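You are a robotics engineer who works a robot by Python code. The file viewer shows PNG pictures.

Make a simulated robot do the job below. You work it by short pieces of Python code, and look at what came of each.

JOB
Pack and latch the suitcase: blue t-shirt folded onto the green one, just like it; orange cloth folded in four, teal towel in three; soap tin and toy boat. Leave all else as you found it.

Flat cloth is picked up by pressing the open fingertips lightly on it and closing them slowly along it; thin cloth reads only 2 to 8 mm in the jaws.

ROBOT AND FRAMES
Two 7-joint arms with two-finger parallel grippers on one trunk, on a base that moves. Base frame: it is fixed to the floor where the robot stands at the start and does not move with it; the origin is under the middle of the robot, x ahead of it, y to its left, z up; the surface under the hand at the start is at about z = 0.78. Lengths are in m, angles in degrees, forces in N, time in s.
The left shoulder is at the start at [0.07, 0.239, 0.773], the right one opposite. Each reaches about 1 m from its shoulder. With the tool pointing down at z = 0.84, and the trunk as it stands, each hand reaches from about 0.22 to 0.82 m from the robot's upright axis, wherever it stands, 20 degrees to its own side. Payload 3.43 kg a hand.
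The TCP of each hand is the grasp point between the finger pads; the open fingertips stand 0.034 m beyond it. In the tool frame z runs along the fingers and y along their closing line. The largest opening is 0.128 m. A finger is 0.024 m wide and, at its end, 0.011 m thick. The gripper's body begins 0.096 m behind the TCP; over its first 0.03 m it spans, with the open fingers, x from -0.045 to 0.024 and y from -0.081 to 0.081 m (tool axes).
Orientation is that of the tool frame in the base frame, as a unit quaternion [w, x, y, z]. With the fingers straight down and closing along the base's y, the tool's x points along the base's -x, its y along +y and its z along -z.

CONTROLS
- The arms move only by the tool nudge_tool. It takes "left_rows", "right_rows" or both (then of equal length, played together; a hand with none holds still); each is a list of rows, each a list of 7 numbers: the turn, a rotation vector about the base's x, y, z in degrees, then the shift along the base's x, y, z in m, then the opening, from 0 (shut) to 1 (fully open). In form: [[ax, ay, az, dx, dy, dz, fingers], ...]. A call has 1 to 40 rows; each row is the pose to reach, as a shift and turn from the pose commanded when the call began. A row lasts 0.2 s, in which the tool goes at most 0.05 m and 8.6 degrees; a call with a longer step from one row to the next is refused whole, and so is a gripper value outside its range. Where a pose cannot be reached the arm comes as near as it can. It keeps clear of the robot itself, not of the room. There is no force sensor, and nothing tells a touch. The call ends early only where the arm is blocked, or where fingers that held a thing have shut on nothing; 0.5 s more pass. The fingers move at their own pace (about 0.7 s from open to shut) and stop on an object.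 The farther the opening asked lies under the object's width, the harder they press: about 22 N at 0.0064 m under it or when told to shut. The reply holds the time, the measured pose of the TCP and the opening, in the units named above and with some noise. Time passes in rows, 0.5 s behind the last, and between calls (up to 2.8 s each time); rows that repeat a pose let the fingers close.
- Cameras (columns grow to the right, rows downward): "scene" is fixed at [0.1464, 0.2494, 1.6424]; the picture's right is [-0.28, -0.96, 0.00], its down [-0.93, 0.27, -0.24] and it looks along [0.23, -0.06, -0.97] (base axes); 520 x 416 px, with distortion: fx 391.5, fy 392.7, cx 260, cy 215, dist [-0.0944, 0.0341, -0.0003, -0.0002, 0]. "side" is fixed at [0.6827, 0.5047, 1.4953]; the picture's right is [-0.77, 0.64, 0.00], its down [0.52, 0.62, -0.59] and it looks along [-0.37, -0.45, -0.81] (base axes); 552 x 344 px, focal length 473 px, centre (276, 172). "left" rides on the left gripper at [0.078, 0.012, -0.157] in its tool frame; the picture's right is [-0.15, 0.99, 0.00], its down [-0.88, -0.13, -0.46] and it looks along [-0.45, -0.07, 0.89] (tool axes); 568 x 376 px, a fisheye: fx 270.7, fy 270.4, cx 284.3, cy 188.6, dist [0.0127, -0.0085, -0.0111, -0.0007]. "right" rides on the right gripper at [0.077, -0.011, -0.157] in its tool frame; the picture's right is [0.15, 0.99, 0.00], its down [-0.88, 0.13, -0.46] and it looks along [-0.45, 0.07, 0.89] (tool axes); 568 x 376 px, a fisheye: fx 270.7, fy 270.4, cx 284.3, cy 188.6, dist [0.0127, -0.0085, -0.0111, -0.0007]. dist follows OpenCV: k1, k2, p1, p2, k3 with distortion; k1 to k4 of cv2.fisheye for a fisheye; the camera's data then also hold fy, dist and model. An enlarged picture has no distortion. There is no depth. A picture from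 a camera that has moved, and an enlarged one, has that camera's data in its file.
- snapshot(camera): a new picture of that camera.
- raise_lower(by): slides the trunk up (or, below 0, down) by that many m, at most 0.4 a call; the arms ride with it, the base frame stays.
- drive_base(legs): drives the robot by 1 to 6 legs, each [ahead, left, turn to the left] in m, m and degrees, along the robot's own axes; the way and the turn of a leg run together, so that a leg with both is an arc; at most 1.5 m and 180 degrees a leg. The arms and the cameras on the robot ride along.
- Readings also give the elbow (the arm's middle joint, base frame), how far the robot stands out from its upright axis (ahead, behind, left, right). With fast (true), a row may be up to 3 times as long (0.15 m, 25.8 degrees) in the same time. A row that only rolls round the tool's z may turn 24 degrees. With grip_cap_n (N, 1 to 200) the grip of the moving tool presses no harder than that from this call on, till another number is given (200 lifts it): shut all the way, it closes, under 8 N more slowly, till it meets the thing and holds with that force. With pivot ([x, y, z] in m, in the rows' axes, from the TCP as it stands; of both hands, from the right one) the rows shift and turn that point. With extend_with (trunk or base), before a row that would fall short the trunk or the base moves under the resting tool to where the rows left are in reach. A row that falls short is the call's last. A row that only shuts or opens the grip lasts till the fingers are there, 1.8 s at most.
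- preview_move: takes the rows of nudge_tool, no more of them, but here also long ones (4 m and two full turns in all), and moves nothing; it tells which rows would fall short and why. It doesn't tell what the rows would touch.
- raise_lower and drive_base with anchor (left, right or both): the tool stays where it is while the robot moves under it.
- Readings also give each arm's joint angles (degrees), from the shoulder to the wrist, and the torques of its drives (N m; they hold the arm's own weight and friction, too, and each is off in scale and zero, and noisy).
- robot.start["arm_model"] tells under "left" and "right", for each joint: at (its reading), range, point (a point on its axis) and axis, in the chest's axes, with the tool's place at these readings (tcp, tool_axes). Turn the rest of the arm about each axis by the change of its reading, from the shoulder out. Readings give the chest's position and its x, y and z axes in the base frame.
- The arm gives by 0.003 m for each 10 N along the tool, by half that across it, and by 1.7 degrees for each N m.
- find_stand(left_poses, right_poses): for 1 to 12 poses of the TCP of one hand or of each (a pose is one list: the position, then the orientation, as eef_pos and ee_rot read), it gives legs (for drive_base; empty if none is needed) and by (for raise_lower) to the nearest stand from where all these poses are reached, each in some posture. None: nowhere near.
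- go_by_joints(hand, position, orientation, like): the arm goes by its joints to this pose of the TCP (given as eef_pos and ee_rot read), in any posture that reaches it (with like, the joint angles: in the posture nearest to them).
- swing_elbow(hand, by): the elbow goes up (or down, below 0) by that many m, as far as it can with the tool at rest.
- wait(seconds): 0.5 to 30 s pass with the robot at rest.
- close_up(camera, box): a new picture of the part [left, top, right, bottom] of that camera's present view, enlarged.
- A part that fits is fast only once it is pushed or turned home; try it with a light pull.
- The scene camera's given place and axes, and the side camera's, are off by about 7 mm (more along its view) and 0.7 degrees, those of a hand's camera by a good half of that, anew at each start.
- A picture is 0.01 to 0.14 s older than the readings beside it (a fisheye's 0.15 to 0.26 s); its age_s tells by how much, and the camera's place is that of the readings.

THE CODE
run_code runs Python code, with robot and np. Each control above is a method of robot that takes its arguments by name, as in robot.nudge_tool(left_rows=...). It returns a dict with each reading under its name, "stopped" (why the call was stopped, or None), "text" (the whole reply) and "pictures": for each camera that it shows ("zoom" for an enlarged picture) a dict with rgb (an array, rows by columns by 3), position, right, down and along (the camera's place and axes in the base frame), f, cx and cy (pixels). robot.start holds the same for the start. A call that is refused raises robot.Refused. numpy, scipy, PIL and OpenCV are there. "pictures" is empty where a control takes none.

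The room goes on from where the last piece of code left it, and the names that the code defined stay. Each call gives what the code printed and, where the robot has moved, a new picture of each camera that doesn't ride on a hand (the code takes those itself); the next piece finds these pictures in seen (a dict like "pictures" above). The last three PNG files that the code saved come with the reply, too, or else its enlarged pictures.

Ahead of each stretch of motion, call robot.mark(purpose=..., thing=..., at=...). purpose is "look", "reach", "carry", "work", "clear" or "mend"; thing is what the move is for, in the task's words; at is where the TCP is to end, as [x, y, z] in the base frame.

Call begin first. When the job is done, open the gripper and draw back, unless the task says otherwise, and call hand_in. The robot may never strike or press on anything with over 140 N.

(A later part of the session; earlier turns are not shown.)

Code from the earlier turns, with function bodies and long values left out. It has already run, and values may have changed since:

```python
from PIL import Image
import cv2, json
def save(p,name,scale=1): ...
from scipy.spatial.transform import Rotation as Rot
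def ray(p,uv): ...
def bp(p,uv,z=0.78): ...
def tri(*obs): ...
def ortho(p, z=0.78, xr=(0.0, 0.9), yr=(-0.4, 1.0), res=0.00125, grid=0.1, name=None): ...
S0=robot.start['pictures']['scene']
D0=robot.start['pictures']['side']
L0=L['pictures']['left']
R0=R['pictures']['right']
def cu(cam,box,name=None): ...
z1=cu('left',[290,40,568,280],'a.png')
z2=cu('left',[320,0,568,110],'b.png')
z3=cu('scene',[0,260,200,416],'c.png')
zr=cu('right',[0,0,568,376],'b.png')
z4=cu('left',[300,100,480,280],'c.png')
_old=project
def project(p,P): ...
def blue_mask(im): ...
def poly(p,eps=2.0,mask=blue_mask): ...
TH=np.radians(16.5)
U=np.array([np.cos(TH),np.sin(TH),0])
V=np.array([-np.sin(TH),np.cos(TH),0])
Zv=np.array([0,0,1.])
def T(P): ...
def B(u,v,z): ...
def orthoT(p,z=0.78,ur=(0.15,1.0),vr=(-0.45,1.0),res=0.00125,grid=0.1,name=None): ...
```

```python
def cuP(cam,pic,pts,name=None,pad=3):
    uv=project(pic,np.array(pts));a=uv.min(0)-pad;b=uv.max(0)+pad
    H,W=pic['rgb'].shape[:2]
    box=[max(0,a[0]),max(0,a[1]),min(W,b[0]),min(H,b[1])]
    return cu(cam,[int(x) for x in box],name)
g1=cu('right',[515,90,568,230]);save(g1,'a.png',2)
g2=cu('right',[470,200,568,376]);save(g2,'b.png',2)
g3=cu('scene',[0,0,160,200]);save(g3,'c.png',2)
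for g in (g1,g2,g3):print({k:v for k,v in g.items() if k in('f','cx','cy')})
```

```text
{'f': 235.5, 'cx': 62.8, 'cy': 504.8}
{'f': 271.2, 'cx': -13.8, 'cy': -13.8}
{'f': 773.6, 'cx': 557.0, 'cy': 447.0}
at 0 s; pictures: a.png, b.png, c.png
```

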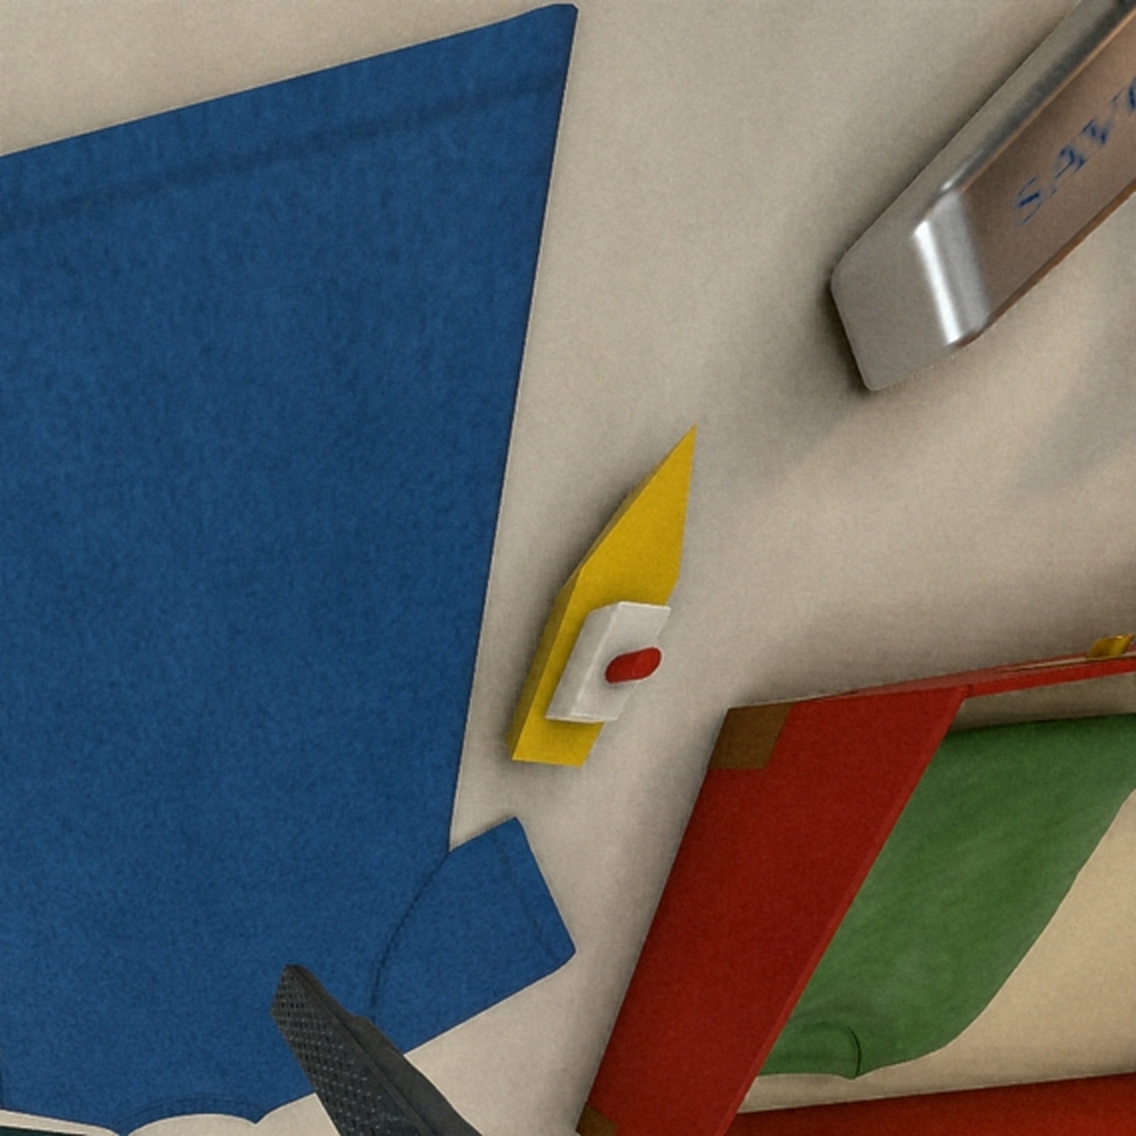

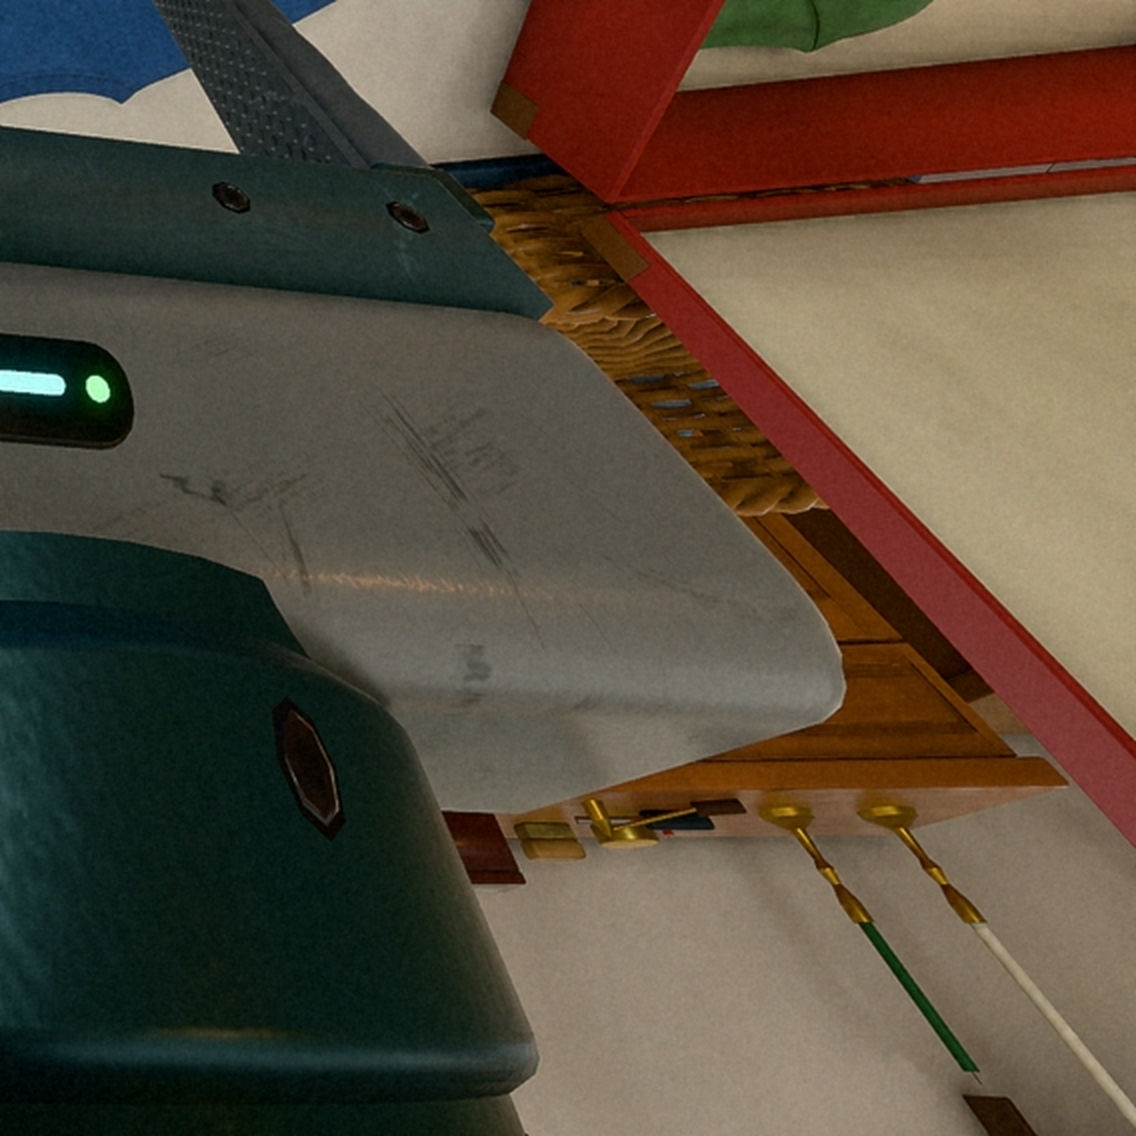

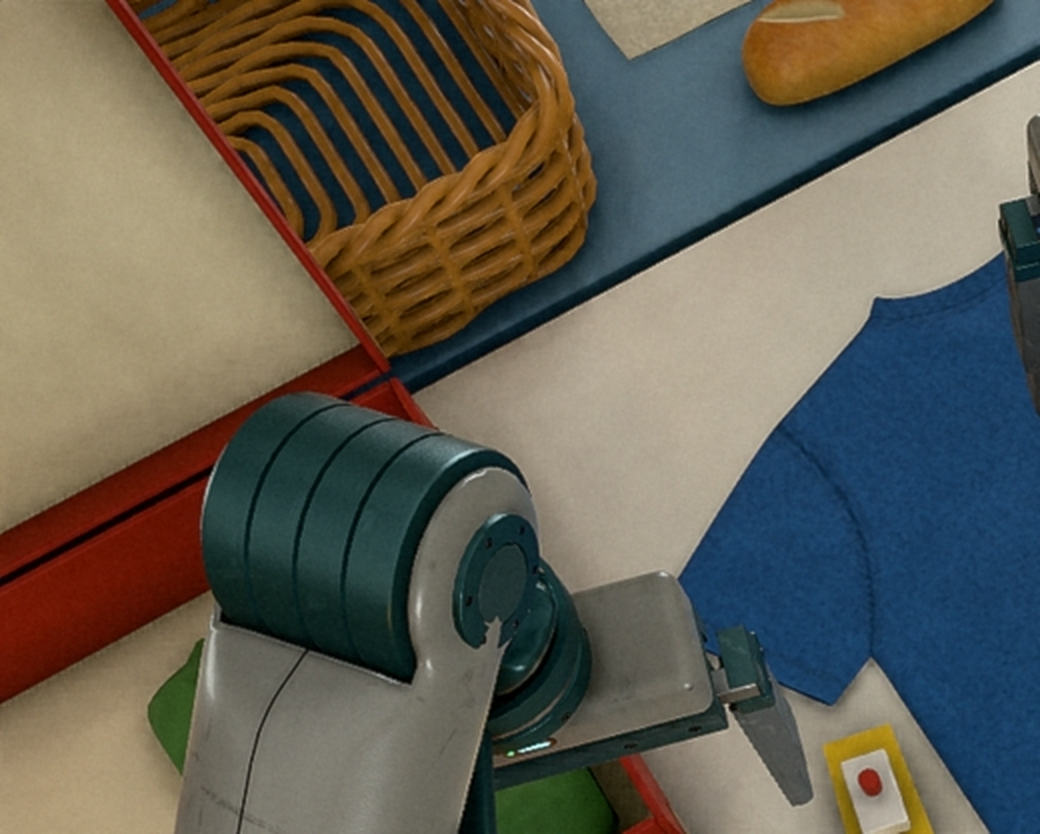

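```python
g4=cu('left',[290,120,568,376]);
save(z1,'a.png',2)
R_0=Rot.from_quat([0,1,0,0])  # x,y,z,w : fingers down, closing along y
def q2R(q): return Rot.from_quat([q[1],q[2],q[3],q[0]])
def R2q(R):
    q=R.as_quat();return [float(q[3]),float(q[0]),float(q[1]),float(q[2])]
def ori(yaw=0,tu=0,tv=0):
    # yaw relative to table (0: closing along v, camera toward robot). tu: turn about +u axis, tv: turn about +v axis (deg)
    return Rot.from_rotvec(np.radians(tu)*U)*Rot.from_rotvec(np.radians(tv)*V)*Rot.from_rotvec([0,0,TH+np.radians(yaw)])*R_0
TIP=0.034
AM=robot.start['arm_model']
def fk(side,q,chest):
    m=AM[side];R=np.eye(3);t=np.zeros(3);pts=[]
    for i in range(7):
        a=np.array(m['axis'][i]);a=a/np.linalg.norm(a);p=np.array(m['point'][i])
        pts.append(R@p+t)
        Ri=Rot.from_rotvec(a*np.radians(q[i]-m['at'][i])).as_matrix()
        t=R@(p-Ri@p)+t;R=R@Ri
    cp,cR=chest
    return cp+cR@(R@np.array(m['tcp'])+t), cR@R@np.array(m['tool_axes']).T, [cp+cR@p for p in pts]
def chest_of(r): return np.array(r['chest position']),np.array(r['chest axes']).T
st=robot.start
print(fk('left',st['left_joint angles'],chest_of(st))[:2])
from scipy.optimize import least_squares
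def ik(side,P,R,chest,q0,wmid=0.0):
    rg=np.array(AM[side]['range']);Rm=R.as_matrix();q0=np.clip(np.array(q0,float),rg[:,0]+.1,rg[:,1]-.1)
    def f(q):
        p,Rr,_=fk(side,q,chest)
        return np.r_[(p-P)*1000,np.degrees(Rot.from_matrix(Rr@Rm.T).as_rotvec())*3,(q-q0)*0.01,wmid*((q-rg.mean(1))/(rg[:,1]-rg[:,0])*2)**3]
    s=least_squares(f,q0,bounds=(rg[:,0],rg[:,1]))
    return s.x.round(1),round(float(np.linalg.norm(s.fun[:6])),1)
print('case rim FR',[T(bp(z1,(289,262),z)) for z in (0.85,0.87,0.89)])
```

```text
(array([0.40366706, 0.39053858, 0.99669902]), array([[-1.00001035e+00, -2.34630844e-06,  1.35600109e-03],
       [ 8.60737201e-05,  1.00000330e+00,  8.26340362e-04],
       [-1.35636831e-03,  8.26084046e-04, -1.00001360e+00]]))
case rim FR [array([0.5223, 0.2653, 0.85  ]), array([0.5162, 0.2672, 0.87  ]), array([0.5101, 0.2692, 0.89  ])]
at 0 s; pictures: a.png
```

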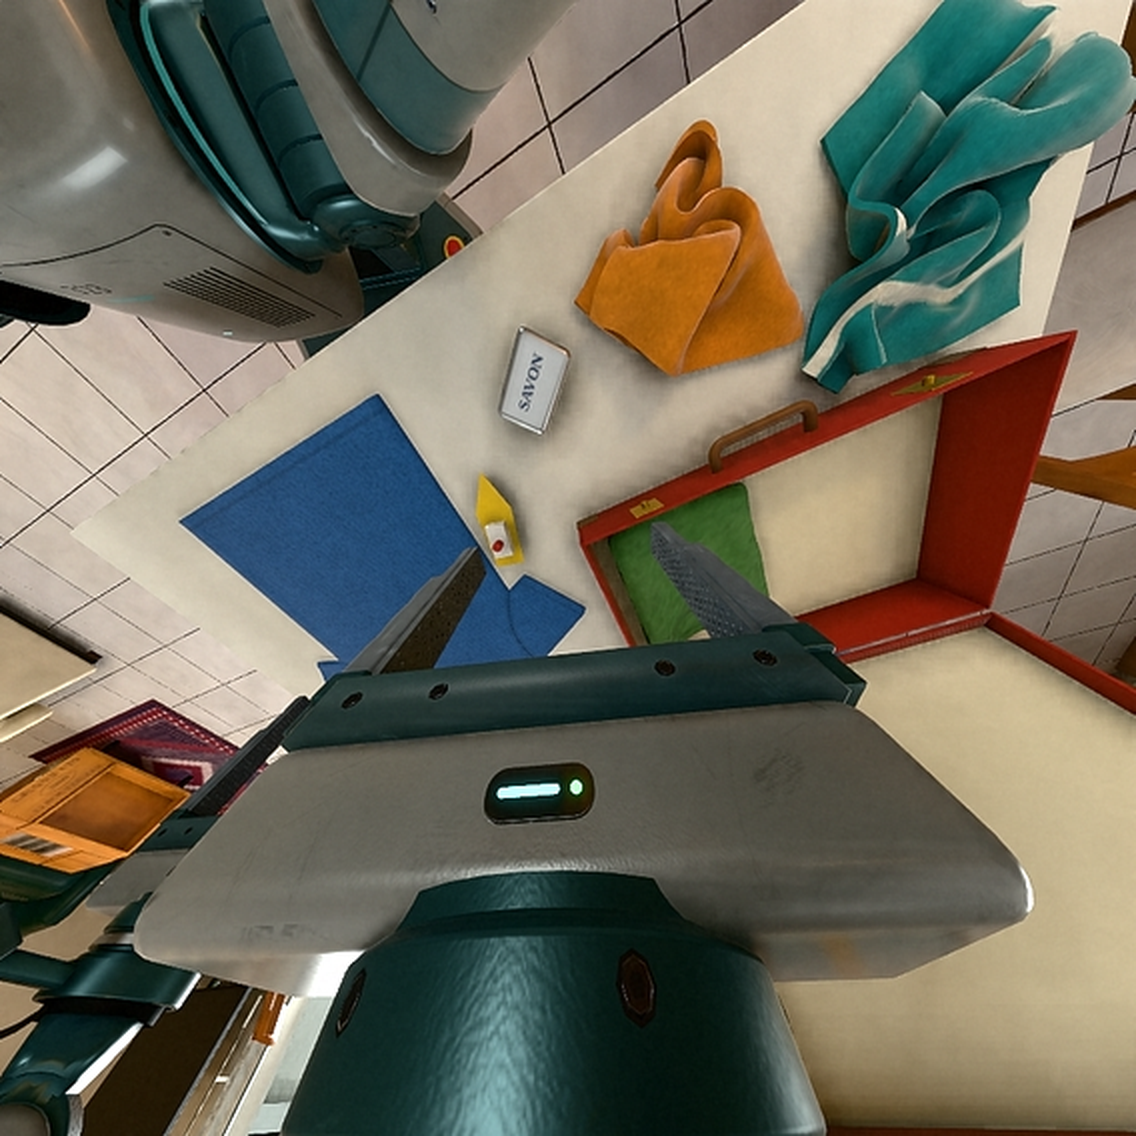

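```python
def triT(*o):
    X,e=tri(*o);return T(X),e
print('FR top',triT((z1,(290,270.5)),(g1,(484,343))))
print('FR bot',triT((z1,(289,261.5)),(g1,(364,355))))
print('BR top',triT((g3,(395/2,376/2)),(g2,(612/2,203/2))))
print('FL top',T(bp(z1,(538.5,165.5),0.875)),'BL top',T(bp(z1,(496,305.5),0.875)),'BL floor',T(bp(z1,(459,289),0.79)))
print('funnel',triT((z1,(249,273)),(g1,(650/2,660/2)),(S0,(198.5,186))))
print('bow',triT((z1,(240.5,237)),(g1,(695/2,426/2)),(S0,(212,226))))
ch=chest_of(st)
for dz in (0,0.15,0.25):
    c=(ch[0]+[0,0,dz],ch[1]);print('dz',dz)
    for side,u,v,z,tu in [('left',0.67,0.19,0.814,0),('left',0.67,0.04,0.98,-20),('left',0.67,-0.13,0.82,35),('right',0.315,0.11,0.814,0),('right',0.315,-0.04,0.82,35),
                          ('right',0.67,-0.32,0.814,0),('right',0.67,0.0,0.82,-35),('left',0.315,-0.24,0.814,0),('left',0.315,-0.09,0.82,-35),
                          ('left',0.67,-0.32,0.814,0),('left',0.67,0.0,0.82,-35),('right',0.315,-0.24,0.814,0),('right',0.315,-0.09,0.82,-35)]:
        print(side,u,v,tu,ik(side,B(u,v,z),ori(0,tu),c,st[side+'_joint angles'],wmid=1))
```

```text
FR top (array([0.5361, 0.2615, 0.8717]), [0.0013, 0.0013])
FR bot (array([0.5383, 0.2598, 0.7895]), [0.001, 0.001])
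BR top (array([0.8479, 0.2755, 0.8634]), [0.0049, 0.0049])
FL top [0.5373 0.6973 0.875 ] BL top [0.8428 0.7    0.875 ] BL floor [0.8443 0.7051 0.79  ]
funnel (array([0.5066, 0.1651, 0.8376]), [0.0056, 0.0024, 0.007])
bow (array([0.4225, 0.1842, 0.8058]), [0.007, 0.0012, 0.0077])
dz 0
left 0.67 0.19 0 (array([ 134.1,   47.9, -116. ,   87.1,  117.7,  -99.9,   51.5]), 0.0)
left 0.67 0.04 -20 (array([ 134.7,   31.9, -103.5,   61.9,  132.4, -101.3,   53.4]), 0.0)
left 0.67 -0.13 35 (array([ 124.3,  -16. , -147. ,   34.2,  136. , -115. ,   42. ]), 2.7)
right 0.315 0.11 0 (array([136.7, -10.2, -83.2,  98.5, 135.2, -81.2,  91.4]), 0.0)
right 0.315 -0.04 35 (array([121.3,  27.9, -79.3, 127.8, 129.6, -56.9,  86.1]), 0.0)
right 0.67 -0.32 0 (array([ 119. ,    9.8, -108.2,   46.7,  119.3, -100.8,   18.6]), 0.0)
right 0.67 0.0 -35 (array([ 116.8,  -23. ,  -90.1,   43.5,   87.4, -113.5,   40.8]), 49.7)
left 0.315 -0.24 0 (array([137.3,  -1.5, -95. ,  97.5, 136.8, -80. , 108.9]), 0.0)
left 0.315 -0.09 -35 (array([140. ,  36.6, -92.7, 138.6, 120.1, -48.2, 120.9]), 0.0)
left 0.67 -0.32 0 (array([ 114.3,  -21.9, -102. ,   10. ,  114.5, -102.9,   50. ]), 20.8)
left 0.67 0.0 -35 (array([120. ,  46.2, -99.2,  89.9, 127.8, -72. ,  60. ]), 0.0)
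right 0.315 -0.24 0 (array([136.2,  37.5, -94.4, 124.8, 133.7, -89.4,  69.1]), 0.0)
right 0.315 -0.09 -35 (array([ 146.7,   -2.9,  -98.1,  110.7,  138.3, -100.5,   81.1]), 0.0)
dz 0.15
left 0.67 0.19 0 (array([ 121.2,   54. , -115.6,   99.2,  107.6,  -87.7,   57.2]), 0.0)
left 0.67 0.04 -20 (array([ 126.1,   42.3, -104.6,   85.4,  125.7,  -85.2,   59.7]), 0.0)
left 0.67 -0.13 35 (array([ 111.1,   -6.7, -123.3,   50.4,  113.6, -110.1,   61.9]), 0.0)
right 0.315 0.11 0 (array([125.6, -14.9, -92.2, 110.6, 119.9, -68.5, 102.5]), 0.0)
right 0.315 -0.04 35 (array([109. ,  26.4, -91.3, 139.6, 102.5, -47.1,  97.1]), 0.0)
right 0.67 -0.32 0 (array([ 109.6,   16. , -108.7,   63.6,  112.6,  -87.2,   27.4]), 0.0)
right 0.67 0.0 -35 (array([ 101.4,  -23. ,  -90.1,   49.4,   77.8, -112.1,   48.8]), 36.2)
left 0.315 -0.24 0 (array([ 126.6,   -4.7, -102.3,  109.5,  122.2,  -66.1,  119.6]), 0.0)
left 0.315 -0.09 -35 (array([ 96.5,  29.4, -72.2, 144. ,  94.4, -72.3, 133. ]), 30.1)
left 0.67 -0.32 0 (array([ 103.7,  -18.2, -104.7,   22.5,  112.4,  -94.9,   56.5]), 0.1)
left 0.67 0.0 -35 (array([ 109.1,   50.2, -104. ,   99.7,  119.1,  -57.8,   59.3]), 0.0)
right 0.315 -0.24 0 (array([ 123.5,   37.1, -102.4,  138.9,  114.3,  -76.4,   79.5]), 0.0)
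right 0.315 -0.09 -35 (array([ 132.5,   -9.9, -103.9,  120.9,  126.3,  -88.5,   96.8]), 0.0)
dz 0.25
left 0.67 0.19 0 (array([ 111. ,   55.5, -115.8,  102.2,   99.9,  -79.6,   59.6]), 0.0)
left 0.67 0.04 -20 (array([ 119. ,   46.1, -106.4,   94.5,  119.4,  -75.8,   61.8]), 0.0)
left 0.67 -0.13 35 (array([ 102.7,   -5.9, -122.7,   52.8,  108.2, -104.7,   66.8]), 0.0)
right 0.315 0.11 0 (array([111.5, -18.3, -97.9, 113.7, 103.8, -68.8, 111.5]), 0.0)
right 0.315 -0.04 35 (array([ 88.1,  25.6, -90.1, 141.7,  81.7, -56.3, 101.5]), 0.0)
right 0.67 -0.32 0 (array([ 101.9,   17.2, -109.5,   67.3,  106.9,  -80.1,   30.1]), 0.0)
right 0.67 0.0 -35 (array([  90.4,  -23. ,  -90.1,   50.6,   68.6, -109.9,   51.2]), 33.8)
left 0.315 -0.24 0 (array([ 113.9,   -6.9, -105.8,  112.6,  106.6,  -64.7,  128.9]), 0.0)
left 0.315 -0.09 -35 (array([ 71.6,  28.2, -69.2, 144. ,  79.3, -82. , 125.4]), 40.8)
left 0.67 -0.32 0 (array([  96.9,  -14.5, -106.3,   32.5,  108.8,  -86.1,   61.9]), 0.0)
left 0.67 0.0 -35 (array([ 100.3,   50.7, -106.5,  101.3,  112.9,  -49.3,   57.8]), 0.0)
right 0.315 -0.24 0 (array([ 110.1,   35.5, -107.2,  143. ,   95.9,  -74. ,   87.6]), 0.0)
right 0.315 -0.09 -35 (array([ 118.5,  -14.4, -109.8,  122.6,  114.3,  -86.7,  107.2]), 0.0)
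at 0 s; pictures: none, as the robot has not moved
```

```python
print('led',tri((S0,(425,275)),(D0,(302,114)),(z1,(113.5,166.5))))
a=cu('side',[230,0,450,180]);save(a,'a.png',2)
b=cu('scene',[240,220,520,416]);save(b,'b.png',2)
```

```text
led (array([ 0.0879, -0.1636,  0.5636]), [0.0529, 0.0462, 0.0083])
at 0 s; pictures: a.png, b.png
```

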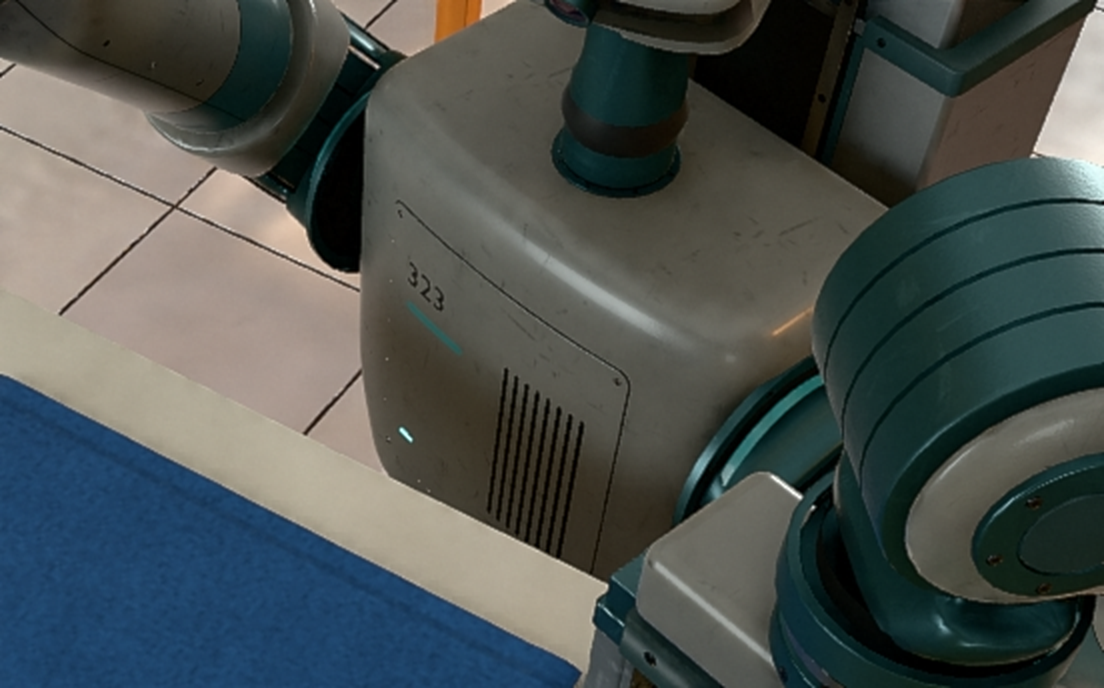

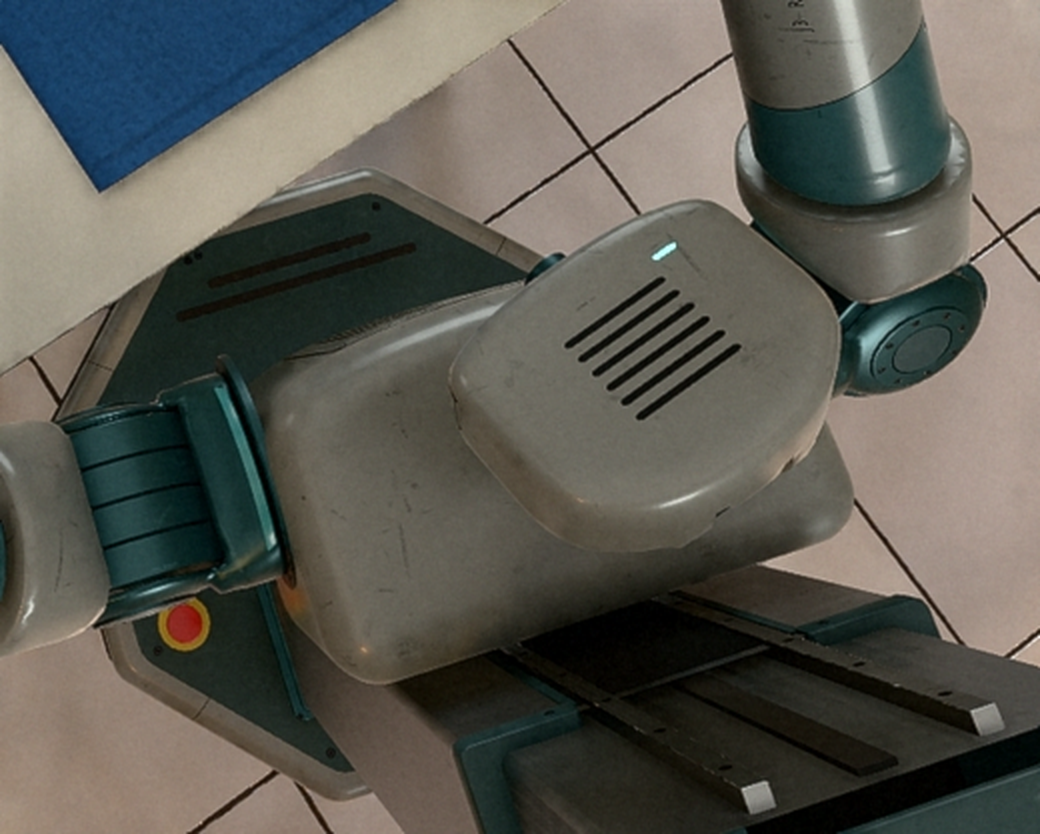

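```python
def chestT(u,v,dz,head=0):
    return B(u,v,0.7725+dz),Rot.from_rotvec([0,0,TH+np.radians(head)]).as_matrix()
for c0 in [(0.02,-0.05,0.15),(0.04,-0.05,0.15)]:
    c=chestT(*c0);print(c0)
    for side,u,v,z,tu in [('left',0.67,0.19,0.78,0),('left',0.67,0.04,0.95,10),('left',0.67,-0.13,0.79,30),('right',0.315,0.11,0.78,0),('right',0.315,-0.04,0.79,30),
                          ('right',0.67,-0.32,0.78,0),('right',0.67,0.0,0.79,-30),('left',0.315,-0.24,0.78,0),('left',0.315,-0.09,0.79,-30),
                          ('left',0.78,0.0,0.79,0),('right',0.78,-0.13,0.79,0)]:
        R=ori(0,tu);P=B(u,v,z)-TIP*R.apply([0,0,1])
        print(side,u,v,tu,ik(side,P,R,c,st[side+'_joint angles'],wmid=1))
```

```text
(0.02, -0.05, 0.15)
left 0.67 0.19 0 (array([ 116.1,   36.1, -113. ,   88.7,  111.3,  -84. ,   47.2]), 0.0)
left 0.67 0.04 10 (array([ 127.8,    9.8, -113. ,   65.6,  123.3, -100.7,   48.4]), 0.0)
left 0.67 -0.13 30 (array([ 108.7,  -22.5, -115.3,   38.4,  108.8, -109.4,   52.9]), 0.0)
right 0.315 0.11 0 (array([126.3,  -9.7, -95.4, 113.9, 120.5, -66.7, 115.3]), 0.0)
right 0.315 -0.04 30 (array([ 96.4,  27.8, -71.6, 144. , 102.4, -71.8, 118. ]), 21.6)
right 0.67 -0.32 0 (array([ 115.3,   38.9, -111.6,   88.5,  109.6,  -86. ,   45.1]), 0.0)
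right 0.67 0.0 -30 (array([ 110.7,  -17.7, -116.3,   47. ,  110.6, -107.1,   55.8]), 0.0)
left 0.315 -0.24 0 (array([128.2, -13. , -96.6, 109.4, 122.9, -65.2, 112.8]), 0.0)
left 0.315 -0.09 -30 (array([106.7,  25.3, -82.9, 144. ,  98.6, -60.4, 121.6]), 14.3)
left 0.78 0.0 0 (array([ 107.5,    4.3, -108.5,   46.1,  114.5,  -90.4,   39. ]), 0.0)
right 0.78 -0.13 0 (array([ 107.8,    7.6, -108.3,   49.1,  113.5,  -90.3,   38.7]), 0.0)
(0.04, -0.05, 0.15)
left 0.67 0.19 0 (array([ 117.1,   37.9, -113.1,   93.3,  111.1,  -83.6,   49.9]), 0.0)
left 0.67 0.04 10 (array([ 129.2,   11.5, -112.6,   70.9,  124.2,  -99.7,   51.6]), 0.0)
left 0.67 -0.13 30 (array([ 111.1,  -20.2, -115.4,   46.7,  111.9, -107.7,   58.3]), 0.0)
right 0.315 0.11 0 (array([127.7, -10.8, -94.5, 115.7, 121. , -65.3, 117.9]), 0.0)
right 0.315 -0.04 30 (array([ 92.5,  23.9, -66.1, 144. , 104.4, -77.6, 121.2]), 31.4)
right 0.67 -0.32 0 (array([ 116.2,   40.8, -111.5,   93.1,  109.4,  -85.7,   47.8]), 0.0)
right 0.67 0.0 -30 (array([ 112.7,  -16. , -116.2,   53.9,  112.9, -105.6,   60.3]), 0.0)
left 0.315 -0.24 0 (array([129.8, -14. , -95.7, 111.2, 123.6, -63.8, 115.2]), 0.0)
left 0.315 -0.09 -30 (array([103.2,  22.4, -77.7, 144. , 100.7, -65.6, 123.9]), 23.5)
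left 0.78 0.0 0 (array([ 109.1,    7.2, -109. ,   54.4,  115.1,  -88.4,   43.6]), 0.0)
right 0.78 -0.13 0 (array([ 109.3,   10.4, -108.6,   57. ,  113.9,  -88.6,   43.1]), 0.0)
at 0 s; pictures: none, as the robot has not moved
```

```python
from scipy.interpolate import PchipInterpolator, CubicSpline
from scipy.spatial.transform import Slerp
WMAX=0.128
CMD={};LAST={'r':robot.start}
def sync(r,sides=('left','right')):
    LAST['r']=r
    for s in sides:
        f=CMD[s][2] if s in CMD else 1.0
        CMD[s]=(np.array(r[s+'_eef_pos'],float),q2R(r[s+'_ee_rot']),f)
sync(robot.start)
def tipof(P,R): return P+TIP*R.apply([0,0,1])
def show(r):
    LAST['r']=r
    if r.get('stopped'): print('STOPPED:',r['stopped'])
    for s in ('left','right'):
        P=np.array(r[s+'_eef_pos']);R=q2R(r[s+'_ee_rot']);c=CMD[s]
        print(s,'tip',T(tipof(P,R)),'err mm',(T(P-c[0])*1000).round(1),'deg',round(np.degrees((R*c[1].inv()).magnitude()),1),'w',r[s+'_gripper_width'],'q',r[s+'_joint angles'],'tq',r[s+'_joint torques'])
    x,y,h=r['robot x, y, heading'];print('base',T([x,y,0])[:2],round(h-16.5,1),'chest z',r['chest position'][2],'t',r['clock'])
def W(u,v,z,R=None,w=None,n=None):
    return dict(p=B(u,v,z),R=R,w=w,n=n)
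def plan(side,wps,speed=0.03,rs=6.5,ease=True):
    # waypoints of the fingertip point; n = rows for that leg
    P0,R0_,f0=CMD[side];ps=[tipof(P0,R0_)];Rs=[R0_];fs=[f0];ts=[0]
    for w in wps:
        p=w['p'];R=w['R'] if w['R'] is not None else Rs[-1];f=fs[-1] if w['w'] is None else min(1,w['w']/WMAX)
        n=w['n'] or max(1,int(np.ceil(max(np.linalg.norm(p-ps[-1])/speed,np.degrees((R*Rs[-1].inv()).magnitude())/rs))))
        ps.append(p);Rs.append(R);fs.append(f);ts.append(ts[-1]+n)
    t=np.arange(1,ts[-1]+1)
    pp=PchipInterpolator(ts,np.array(ps))(t) if (ease and len(ts)>2) else np.stack([np.interp(t,ts,np.array(ps)[:,i]) for i in range(3)],-1)
    RR=Slerp(ts,Rot.concatenate(Rs))(t);ff=np.interp(t,ts,fs)
    return [(pp[i]-TIP*RR[i].apply([0,0,1]),RR[i],float(ff[i])) for i in range(len(t))]
def torows(side,tr):
    P0,R0_,_=CMD[side]
    return [[*map(float,np.degrees((R*R0_.inv()).as_rotvec())),*map(float,P-P0),float(np.clip(f,0,1))] for P,R,f in tr]
def pad(tl,tr):
    n=max(len(tl or []),len(tr or []))
    return [None if not t else t+[t[-1]]*(n-len(t)) for t in (tl,tr)]
def prev(tl=None,tr=None):
    tl,tr=pad(tl,tr);kw={}
    if tl: kw['left_rows']=torows('left',tl)
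    if tr: kw['right_rows']=torows('right',tr)
    print(robot.preview_move(**kw)['text'])
def go(tl=None,tr=None,quiet=False,**extra):
    tl,tr=pad(tl,tr);n=len(tl or tr)
    for i in range(0,n,40):
        kw=dict(extra)
        if tl: kw['left_rows']=torows('left',tl[i:i+40])
        if tr: kw['right_rows']=torows('right',tr[i:i+40])
        r=robot.nudge_tool(**kw)
        if tl: CMD['left']=tl[i:i+40][-1]
        if tr: CMD['right']=tr[i:i+40][-1]
        LAST['r']=r
        if r.get('stopped'):
            print(r['text']);show(r);sync(r,[s for s,t in (('left',tl),('right',tr)) if t]);return r
    if not quiet: show(r)
    return r
def mark(purpose,thing,u,v,z): robot.mark(purpose=purpose,thing=thing,at=[float(x) for x in B(u,v,z+TIP)])
def driveT(u,v,head=0,**kw):
    x,y,h=LAST['r']['robot x, y, heading'];d=B(u,v,0)[:2]-[x,y];dh=16.5+head-h
    a=np.radians(h+dh/2);k=1 if abs(dh)<1e-3 else np.radians(dh/2)/np.sin(np.radians(dh/2))
    leg=[float(k*(d[0]*np.cos(a)+d[1]*np.sin(a))),float(k*(-d[0]*np.sin(a)+d[1]*np.cos(a))),float(dh)]
    r=robot.drive_base(legs=[leg],**kw);sync(r);show(r);return r
mark('reach','blue t-shirt',0.675,0.195,0.78)
r=robot.raise_lower(by=0.13,anchor='both');print(r['text']);sync(r)
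r=driveT(0.015,-0.05);print(r['text'])
```

```text
clock: 2.6
left_eef_pos: [0.4065, 0.3929, 0.9933]
left_ee_rot: [-0.003, 0.0, 1.0, -0.001]
left_gripper_width: 0.1281
left_joint angles: [166.6, 58.3, -134.0, 111.1, 130.6, -102.9, 42.6]
left_joint torques: [9.84, -16.14, 7.62, -5.2, 0.1, 0.14, 0.12]
left_elbow: [0.149, 0.591, 1.136]
right_eef_pos: [0.5966, 0.0845, 0.9428]
right_ee_rot: [0.0, 0.001, 1.0, -0.002]
right_gripper_width: 0.1281
right_joint angles: [134.3, -3.6, -120.1, 67.5, 142.9, -84.3, 55.7]
right_joint torques: [22.96, 6.82, 5.02, -5.96, -0.02, 0.12, -0.17]
right_elbow: [0.386, -0.185, 1.189]
trunk travel left (down, up): [-0.383, 0.557]
robot x, y, heading: [0.001, -0.0016, 0.0]
stands out: [0.65, 0.3, 0.68, 0.3]
chest position: [0.0029, 0.0018, 0.9026]
chest axes: [[1.0, -0.0001, -0.0032], [0.0, 1.0, -0.002], [0.0032, 0.002, 1.0]]
left tip [0.4197 0.3448 0.9596] err mm [0. 0. 0.] deg 0.0 w 0.1281 q [166.7, 58.3, -133.9, 111.0, 130.7, -102.9, 42.5] tq [10.1, -17.15, 7.95, -5.55, 0.25, 0.01, 0.15]
right tip [0.6102 0.0366 0.9092] err mm [0. 0. 0.] deg 0.0 w 0.1281 q [134.3, -3.6, -120.1, 67.4, 142.9, -84.4, 55.7] tq [24.4, 7.1, 5.06, -6.21, 0.05, -0.01, -0.09]
base [ 0.0139 -0.0475] 0.2 chest z 0.9025 t 4.1
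clock: 4.1
left_eef_pos: [0.3046, 0.45, 0.9936]
left_ee_rot: [-0.002, -0.144, 0.99, -0.002]
left_gripper_width: 0.1281
left_joint angles: [166.7, 58.3, -133.9, 111.0, 130.7, -102.9, 42.5]
left_joint torques: [10.1, -17.15, 7.95, -5.55, 0.25, 0.01, 0.15]
left_elbow: [0.001, 0.566, 1.136]
right_eef_pos: [0.5747, 0.2085, 0.9432]
right_ee_rot: [0.0, -0.144, 0.99, -0.002]
right_gripper_width: 0.1281
right_joint angles: [134.3, -3.6, -120.1, 67.4, 142.9, -84.4, 55.7]
right_joint torques: [24.4, 7.1, 5.06, -6.21, 0.05, -0.01, -0.09]
right_elbow: [0.45, -0.109, 1.189]
trunk travel left (down, up): [-0.383, 0.557]
robot x, y, heading: [0.0268, -0.0416, 16.7]
stands out: [0.65, 0.3, 0.68, 0.3]
chest position: [0.0294, -0.0402, 0.9025]
chest axes: [[0.9584, 0.2853, -0.0032], [-0.2853, 0.9584, -0.0022], [0.0025, 0.003, 1.0]]
at 4 s; pictures: scene, side
```

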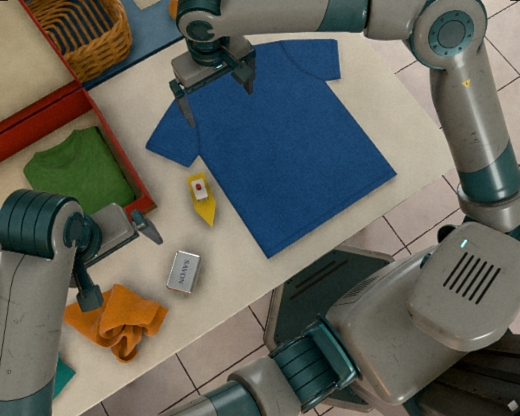

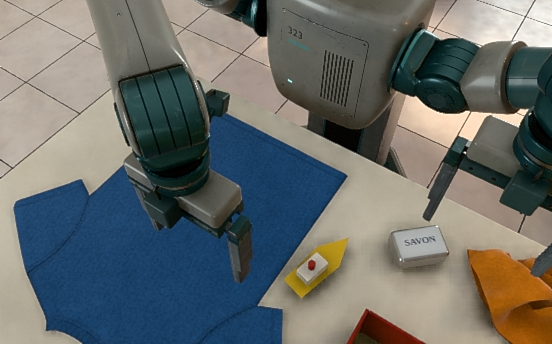

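```python
S1=seen['scene']
gs=cu('scene',[10,105,150,235]);orthoT(gs,z=0.805,ur=(0.5,0.9),vr=(0.22,0.6),res=0.0005,grid=0.05,name='a.png')
L1=robot.snapshot(camera='left')['pictures']['left'];R1=robot.snapshot(camera='right')['pictures']['right']
save(L1,'b.png',2)
oc=cu('scene',[55,270,180,375]);save(oc,'c.png',2)
Lw1=cu('left',[0,0,568,376]);Rw1=cu('right',[0,0,568,376])
```

```text
at 4 s; pictures: a.png, b.png, c.png
```

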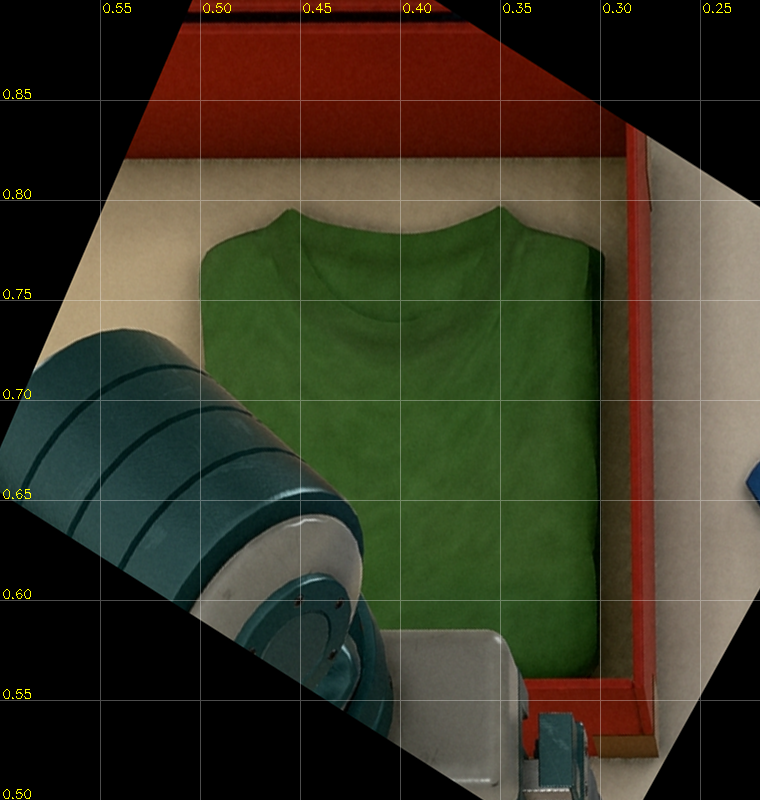

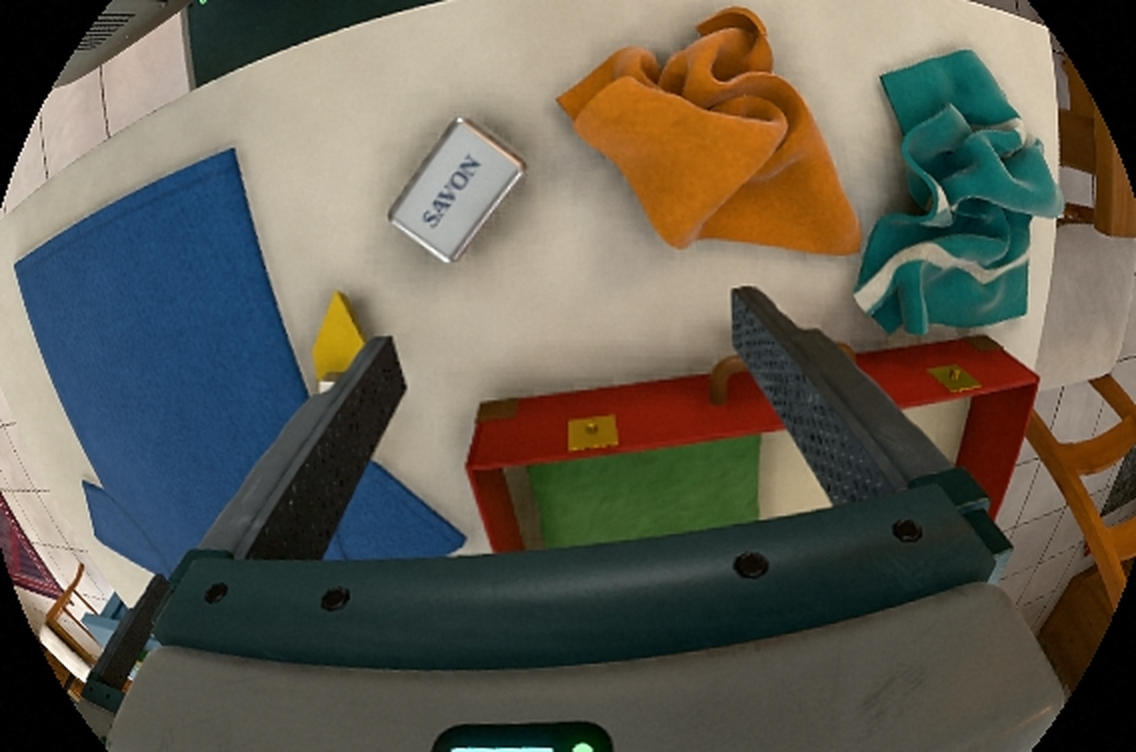

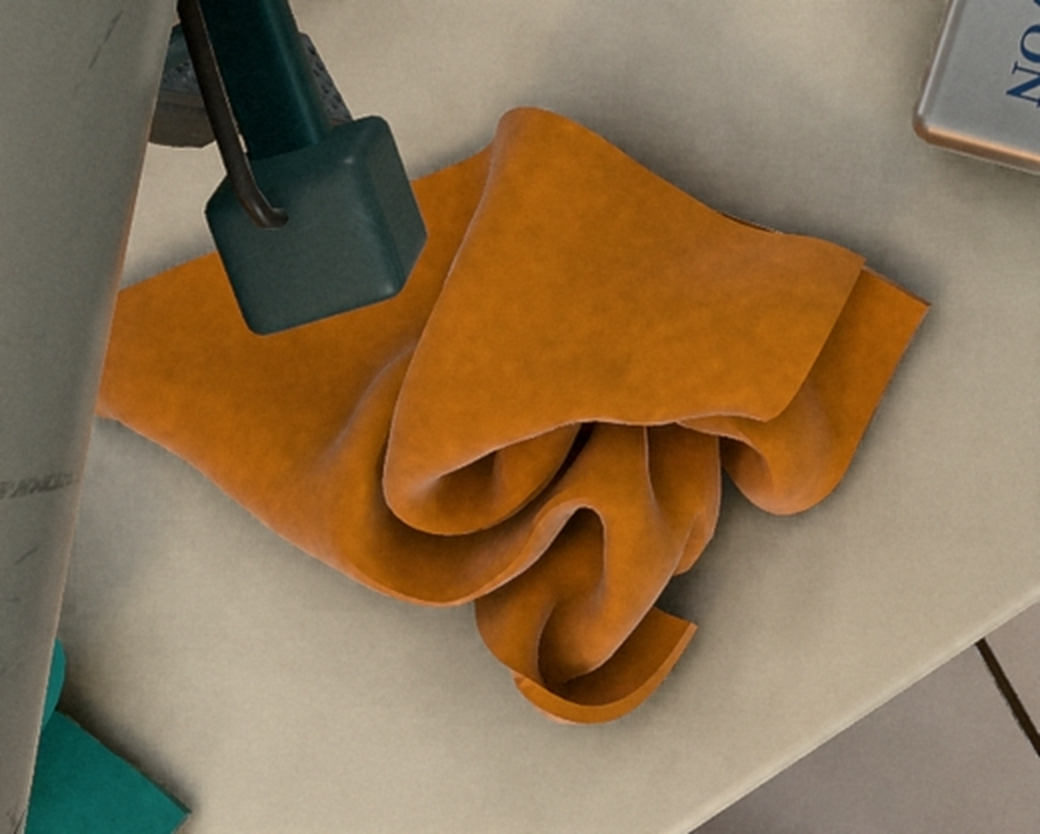

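```python
Rv=ori(0)
tl=plan('left',[W(0.47,0.33,0.96,Rv,0.10,n=4),W(0.63,0.21,0.925,Rv,0.05,n=7),W(0.672,0.18,0.815,Rv,0.036,n=6)])
tr=plan('right',[W(0.38,0.07,0.89,Rv,0.06,n=8),W(0.316,0.092,0.815,Rv,0.036,n=6)])
prev(tl,tr)
mark('reach','blue t-shirt: left sleeve and hem corner',0.672,0.18,0.815)
r=go(tl,tr)
L2=robot.snapshot(camera='left')['pictures']['left'];R2=robot.snapshot(camera='right')['pictures']['right']
save(L2,'a.png',2);save(R2,'b.png',2)
```

```text
every row is in reach
left tip [0.6711 0.179  0.8167] err mm [-0.9 -1.   1.7] deg 0.1 w 0.0351 q [126.0, 30.8, -121.8, 84.5, 121.4, -83.0, 43.1] tq [24.38, -4.37, 8.82, -4.73, 0.18, -0.01, 0.09]
right tip [0.3149 0.0911 0.8158] err mm [-1.1 -0.8  0.8] deg 0.2 w 0.036 q [144.3, -6.3, -102.6, 113.8, 139.6, -58.7, 98.9] tq [14.95, 9.28, 4.53, -5.76, -0.02, -0.08, -0.23]
base [ 0.0139 -0.0476] 0.2 chest z 0.9022 t 9.1
at 9 s; pictures: scene, side, a.png, b.png
```

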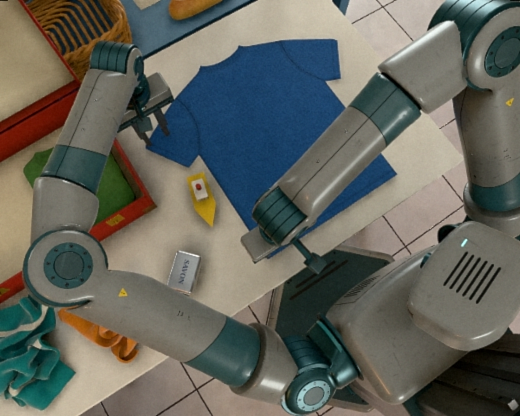

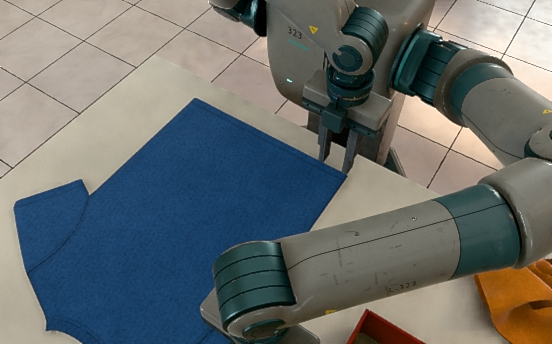

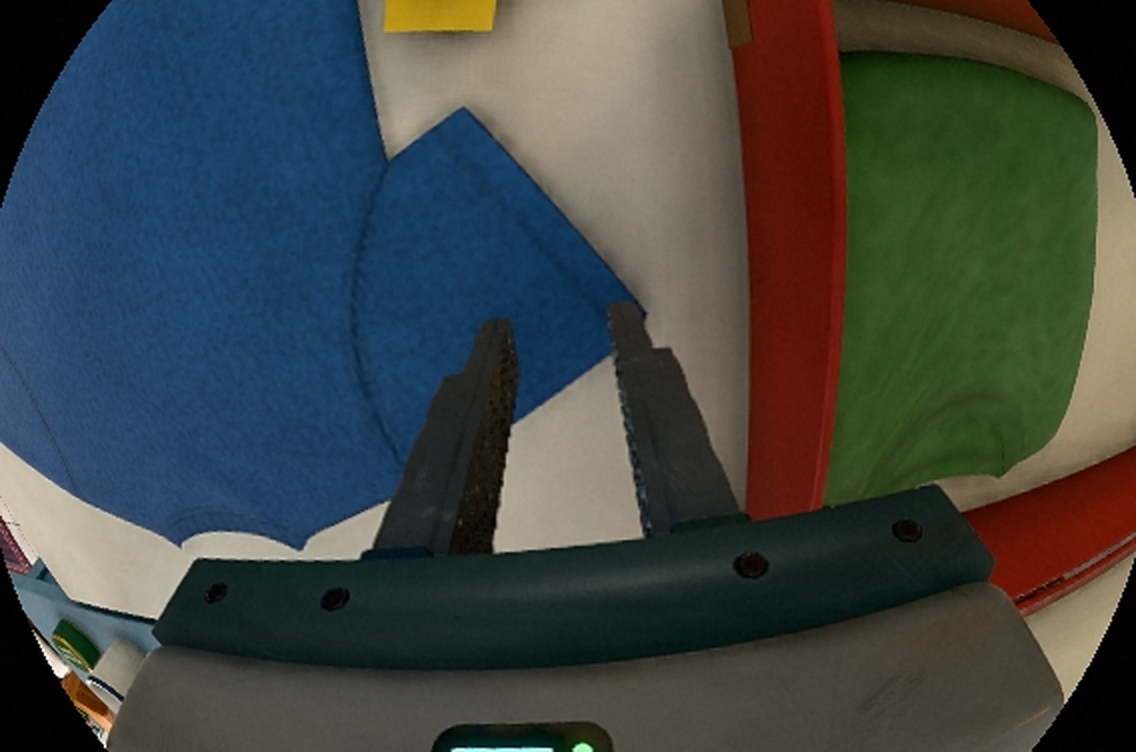

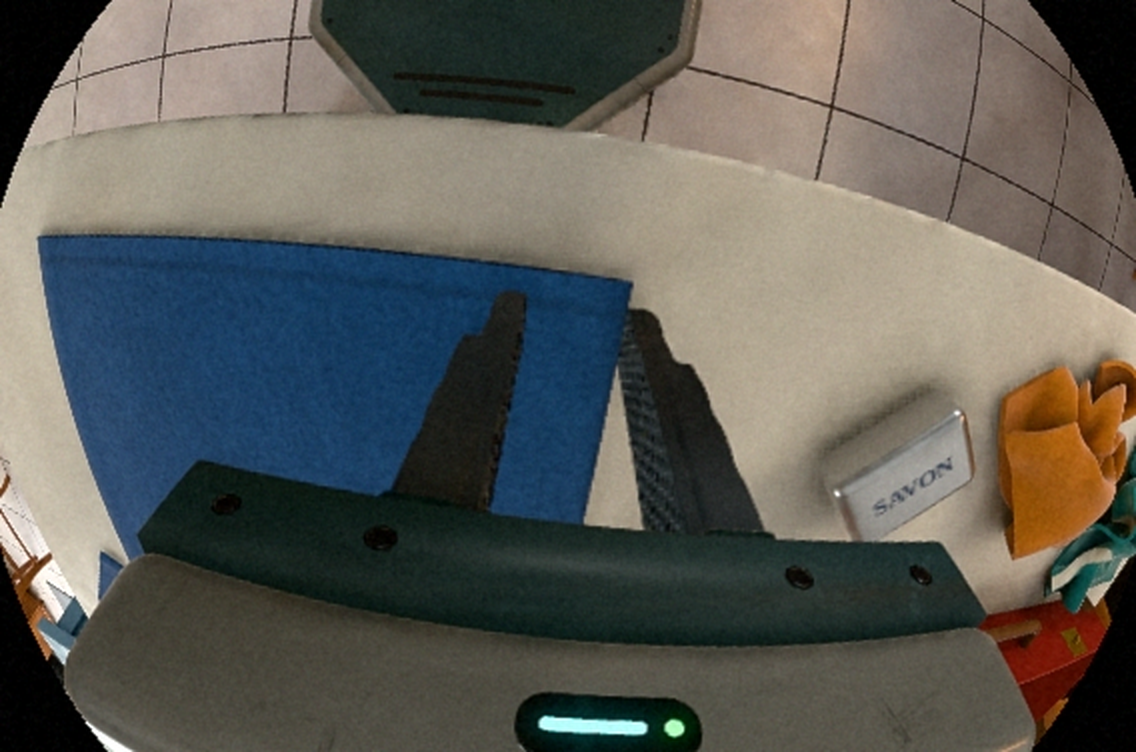

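```python
S2=seen['scene'];D2=seen['side']
Lw2=cu('left',[0,0,568,376]);Rw2=cu('right',[0,0,568,376])
G={'A':(0.298,0.118),'B':(0.298,-0.245),'C':(0.682,0.214),'D':(0.582,0.155),'E':(0.595,0.118),'F':(0.802,-0.005),'G':(0.80,-0.122),'H':(0.595,-0.245),'I':(0.582,-0.282),'J':(0.682,-0.34)}
def corner(p,uv0):
    im=p['rgb'].astype(np.float32);s=cv2.GaussianBlur(im[...,0]+0.5*im[...,1],(0,0),0.6)
    c=np.array([[uv0]],np.float32)
    for w in (6,4):
        c=cv2.cornerSubPix(s,c,(w,w),(-1,-1),(3,50,0.01))
    return c[0,0]
OBS=[]
sets=[('S',S1,'ABCDEGHIJ'),('S',S2,'DEFGHIJ'),('S',S0,'ABDEF'),('D',D0,'ABDEGHIJ'),('D',D2,'BGHIJ'),
      ('L',L0,'ABCDE'),('L',L1,'ABC'),('L',L2,'DEFG'),('R',R0,'CDEFGHI'),('R',zr,'AB'),('R',R2,'AB'),('R',Rw1,'AB'),('R',R1,'CDEHI')]
tiles=[]
for cam,p,ks in sets:
    for k in ks:
        uv0=project(p,B(*G[k],0.785))[0]
        H_,W_=p['rgb'].shape[:2]
        if not(9<uv0[0]<W_-9 and 9<uv0[1]<H_-9): continue
        uv=corner(p,uv0);OBS.append((cam,p,k,uv))
        t=cv2.getRectSubPix(p['rgb'],(21,21),(float(uv[0]),float(uv[1])));t=cv2.resize(t,(105,105),interpolation=cv2.INTER_CUBIC)
        cv2.drawMarker(t,(52,52),(255,0,0),0,8);cv2.putText(t,'%d %s%s'%(len(OBS)-1,cam,k),(2,12),0,0.4,(255,255,0));tiles.append(t)
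while len(tiles)%10: tiles.append(tiles[0]*0)
Image.fromarray(np.vstack([np.hstack(tiles[i:i+10]) for i in range(0,len(tiles),10)])).save('a.png')
```

```text
at 9 s; pictures: a.png
```

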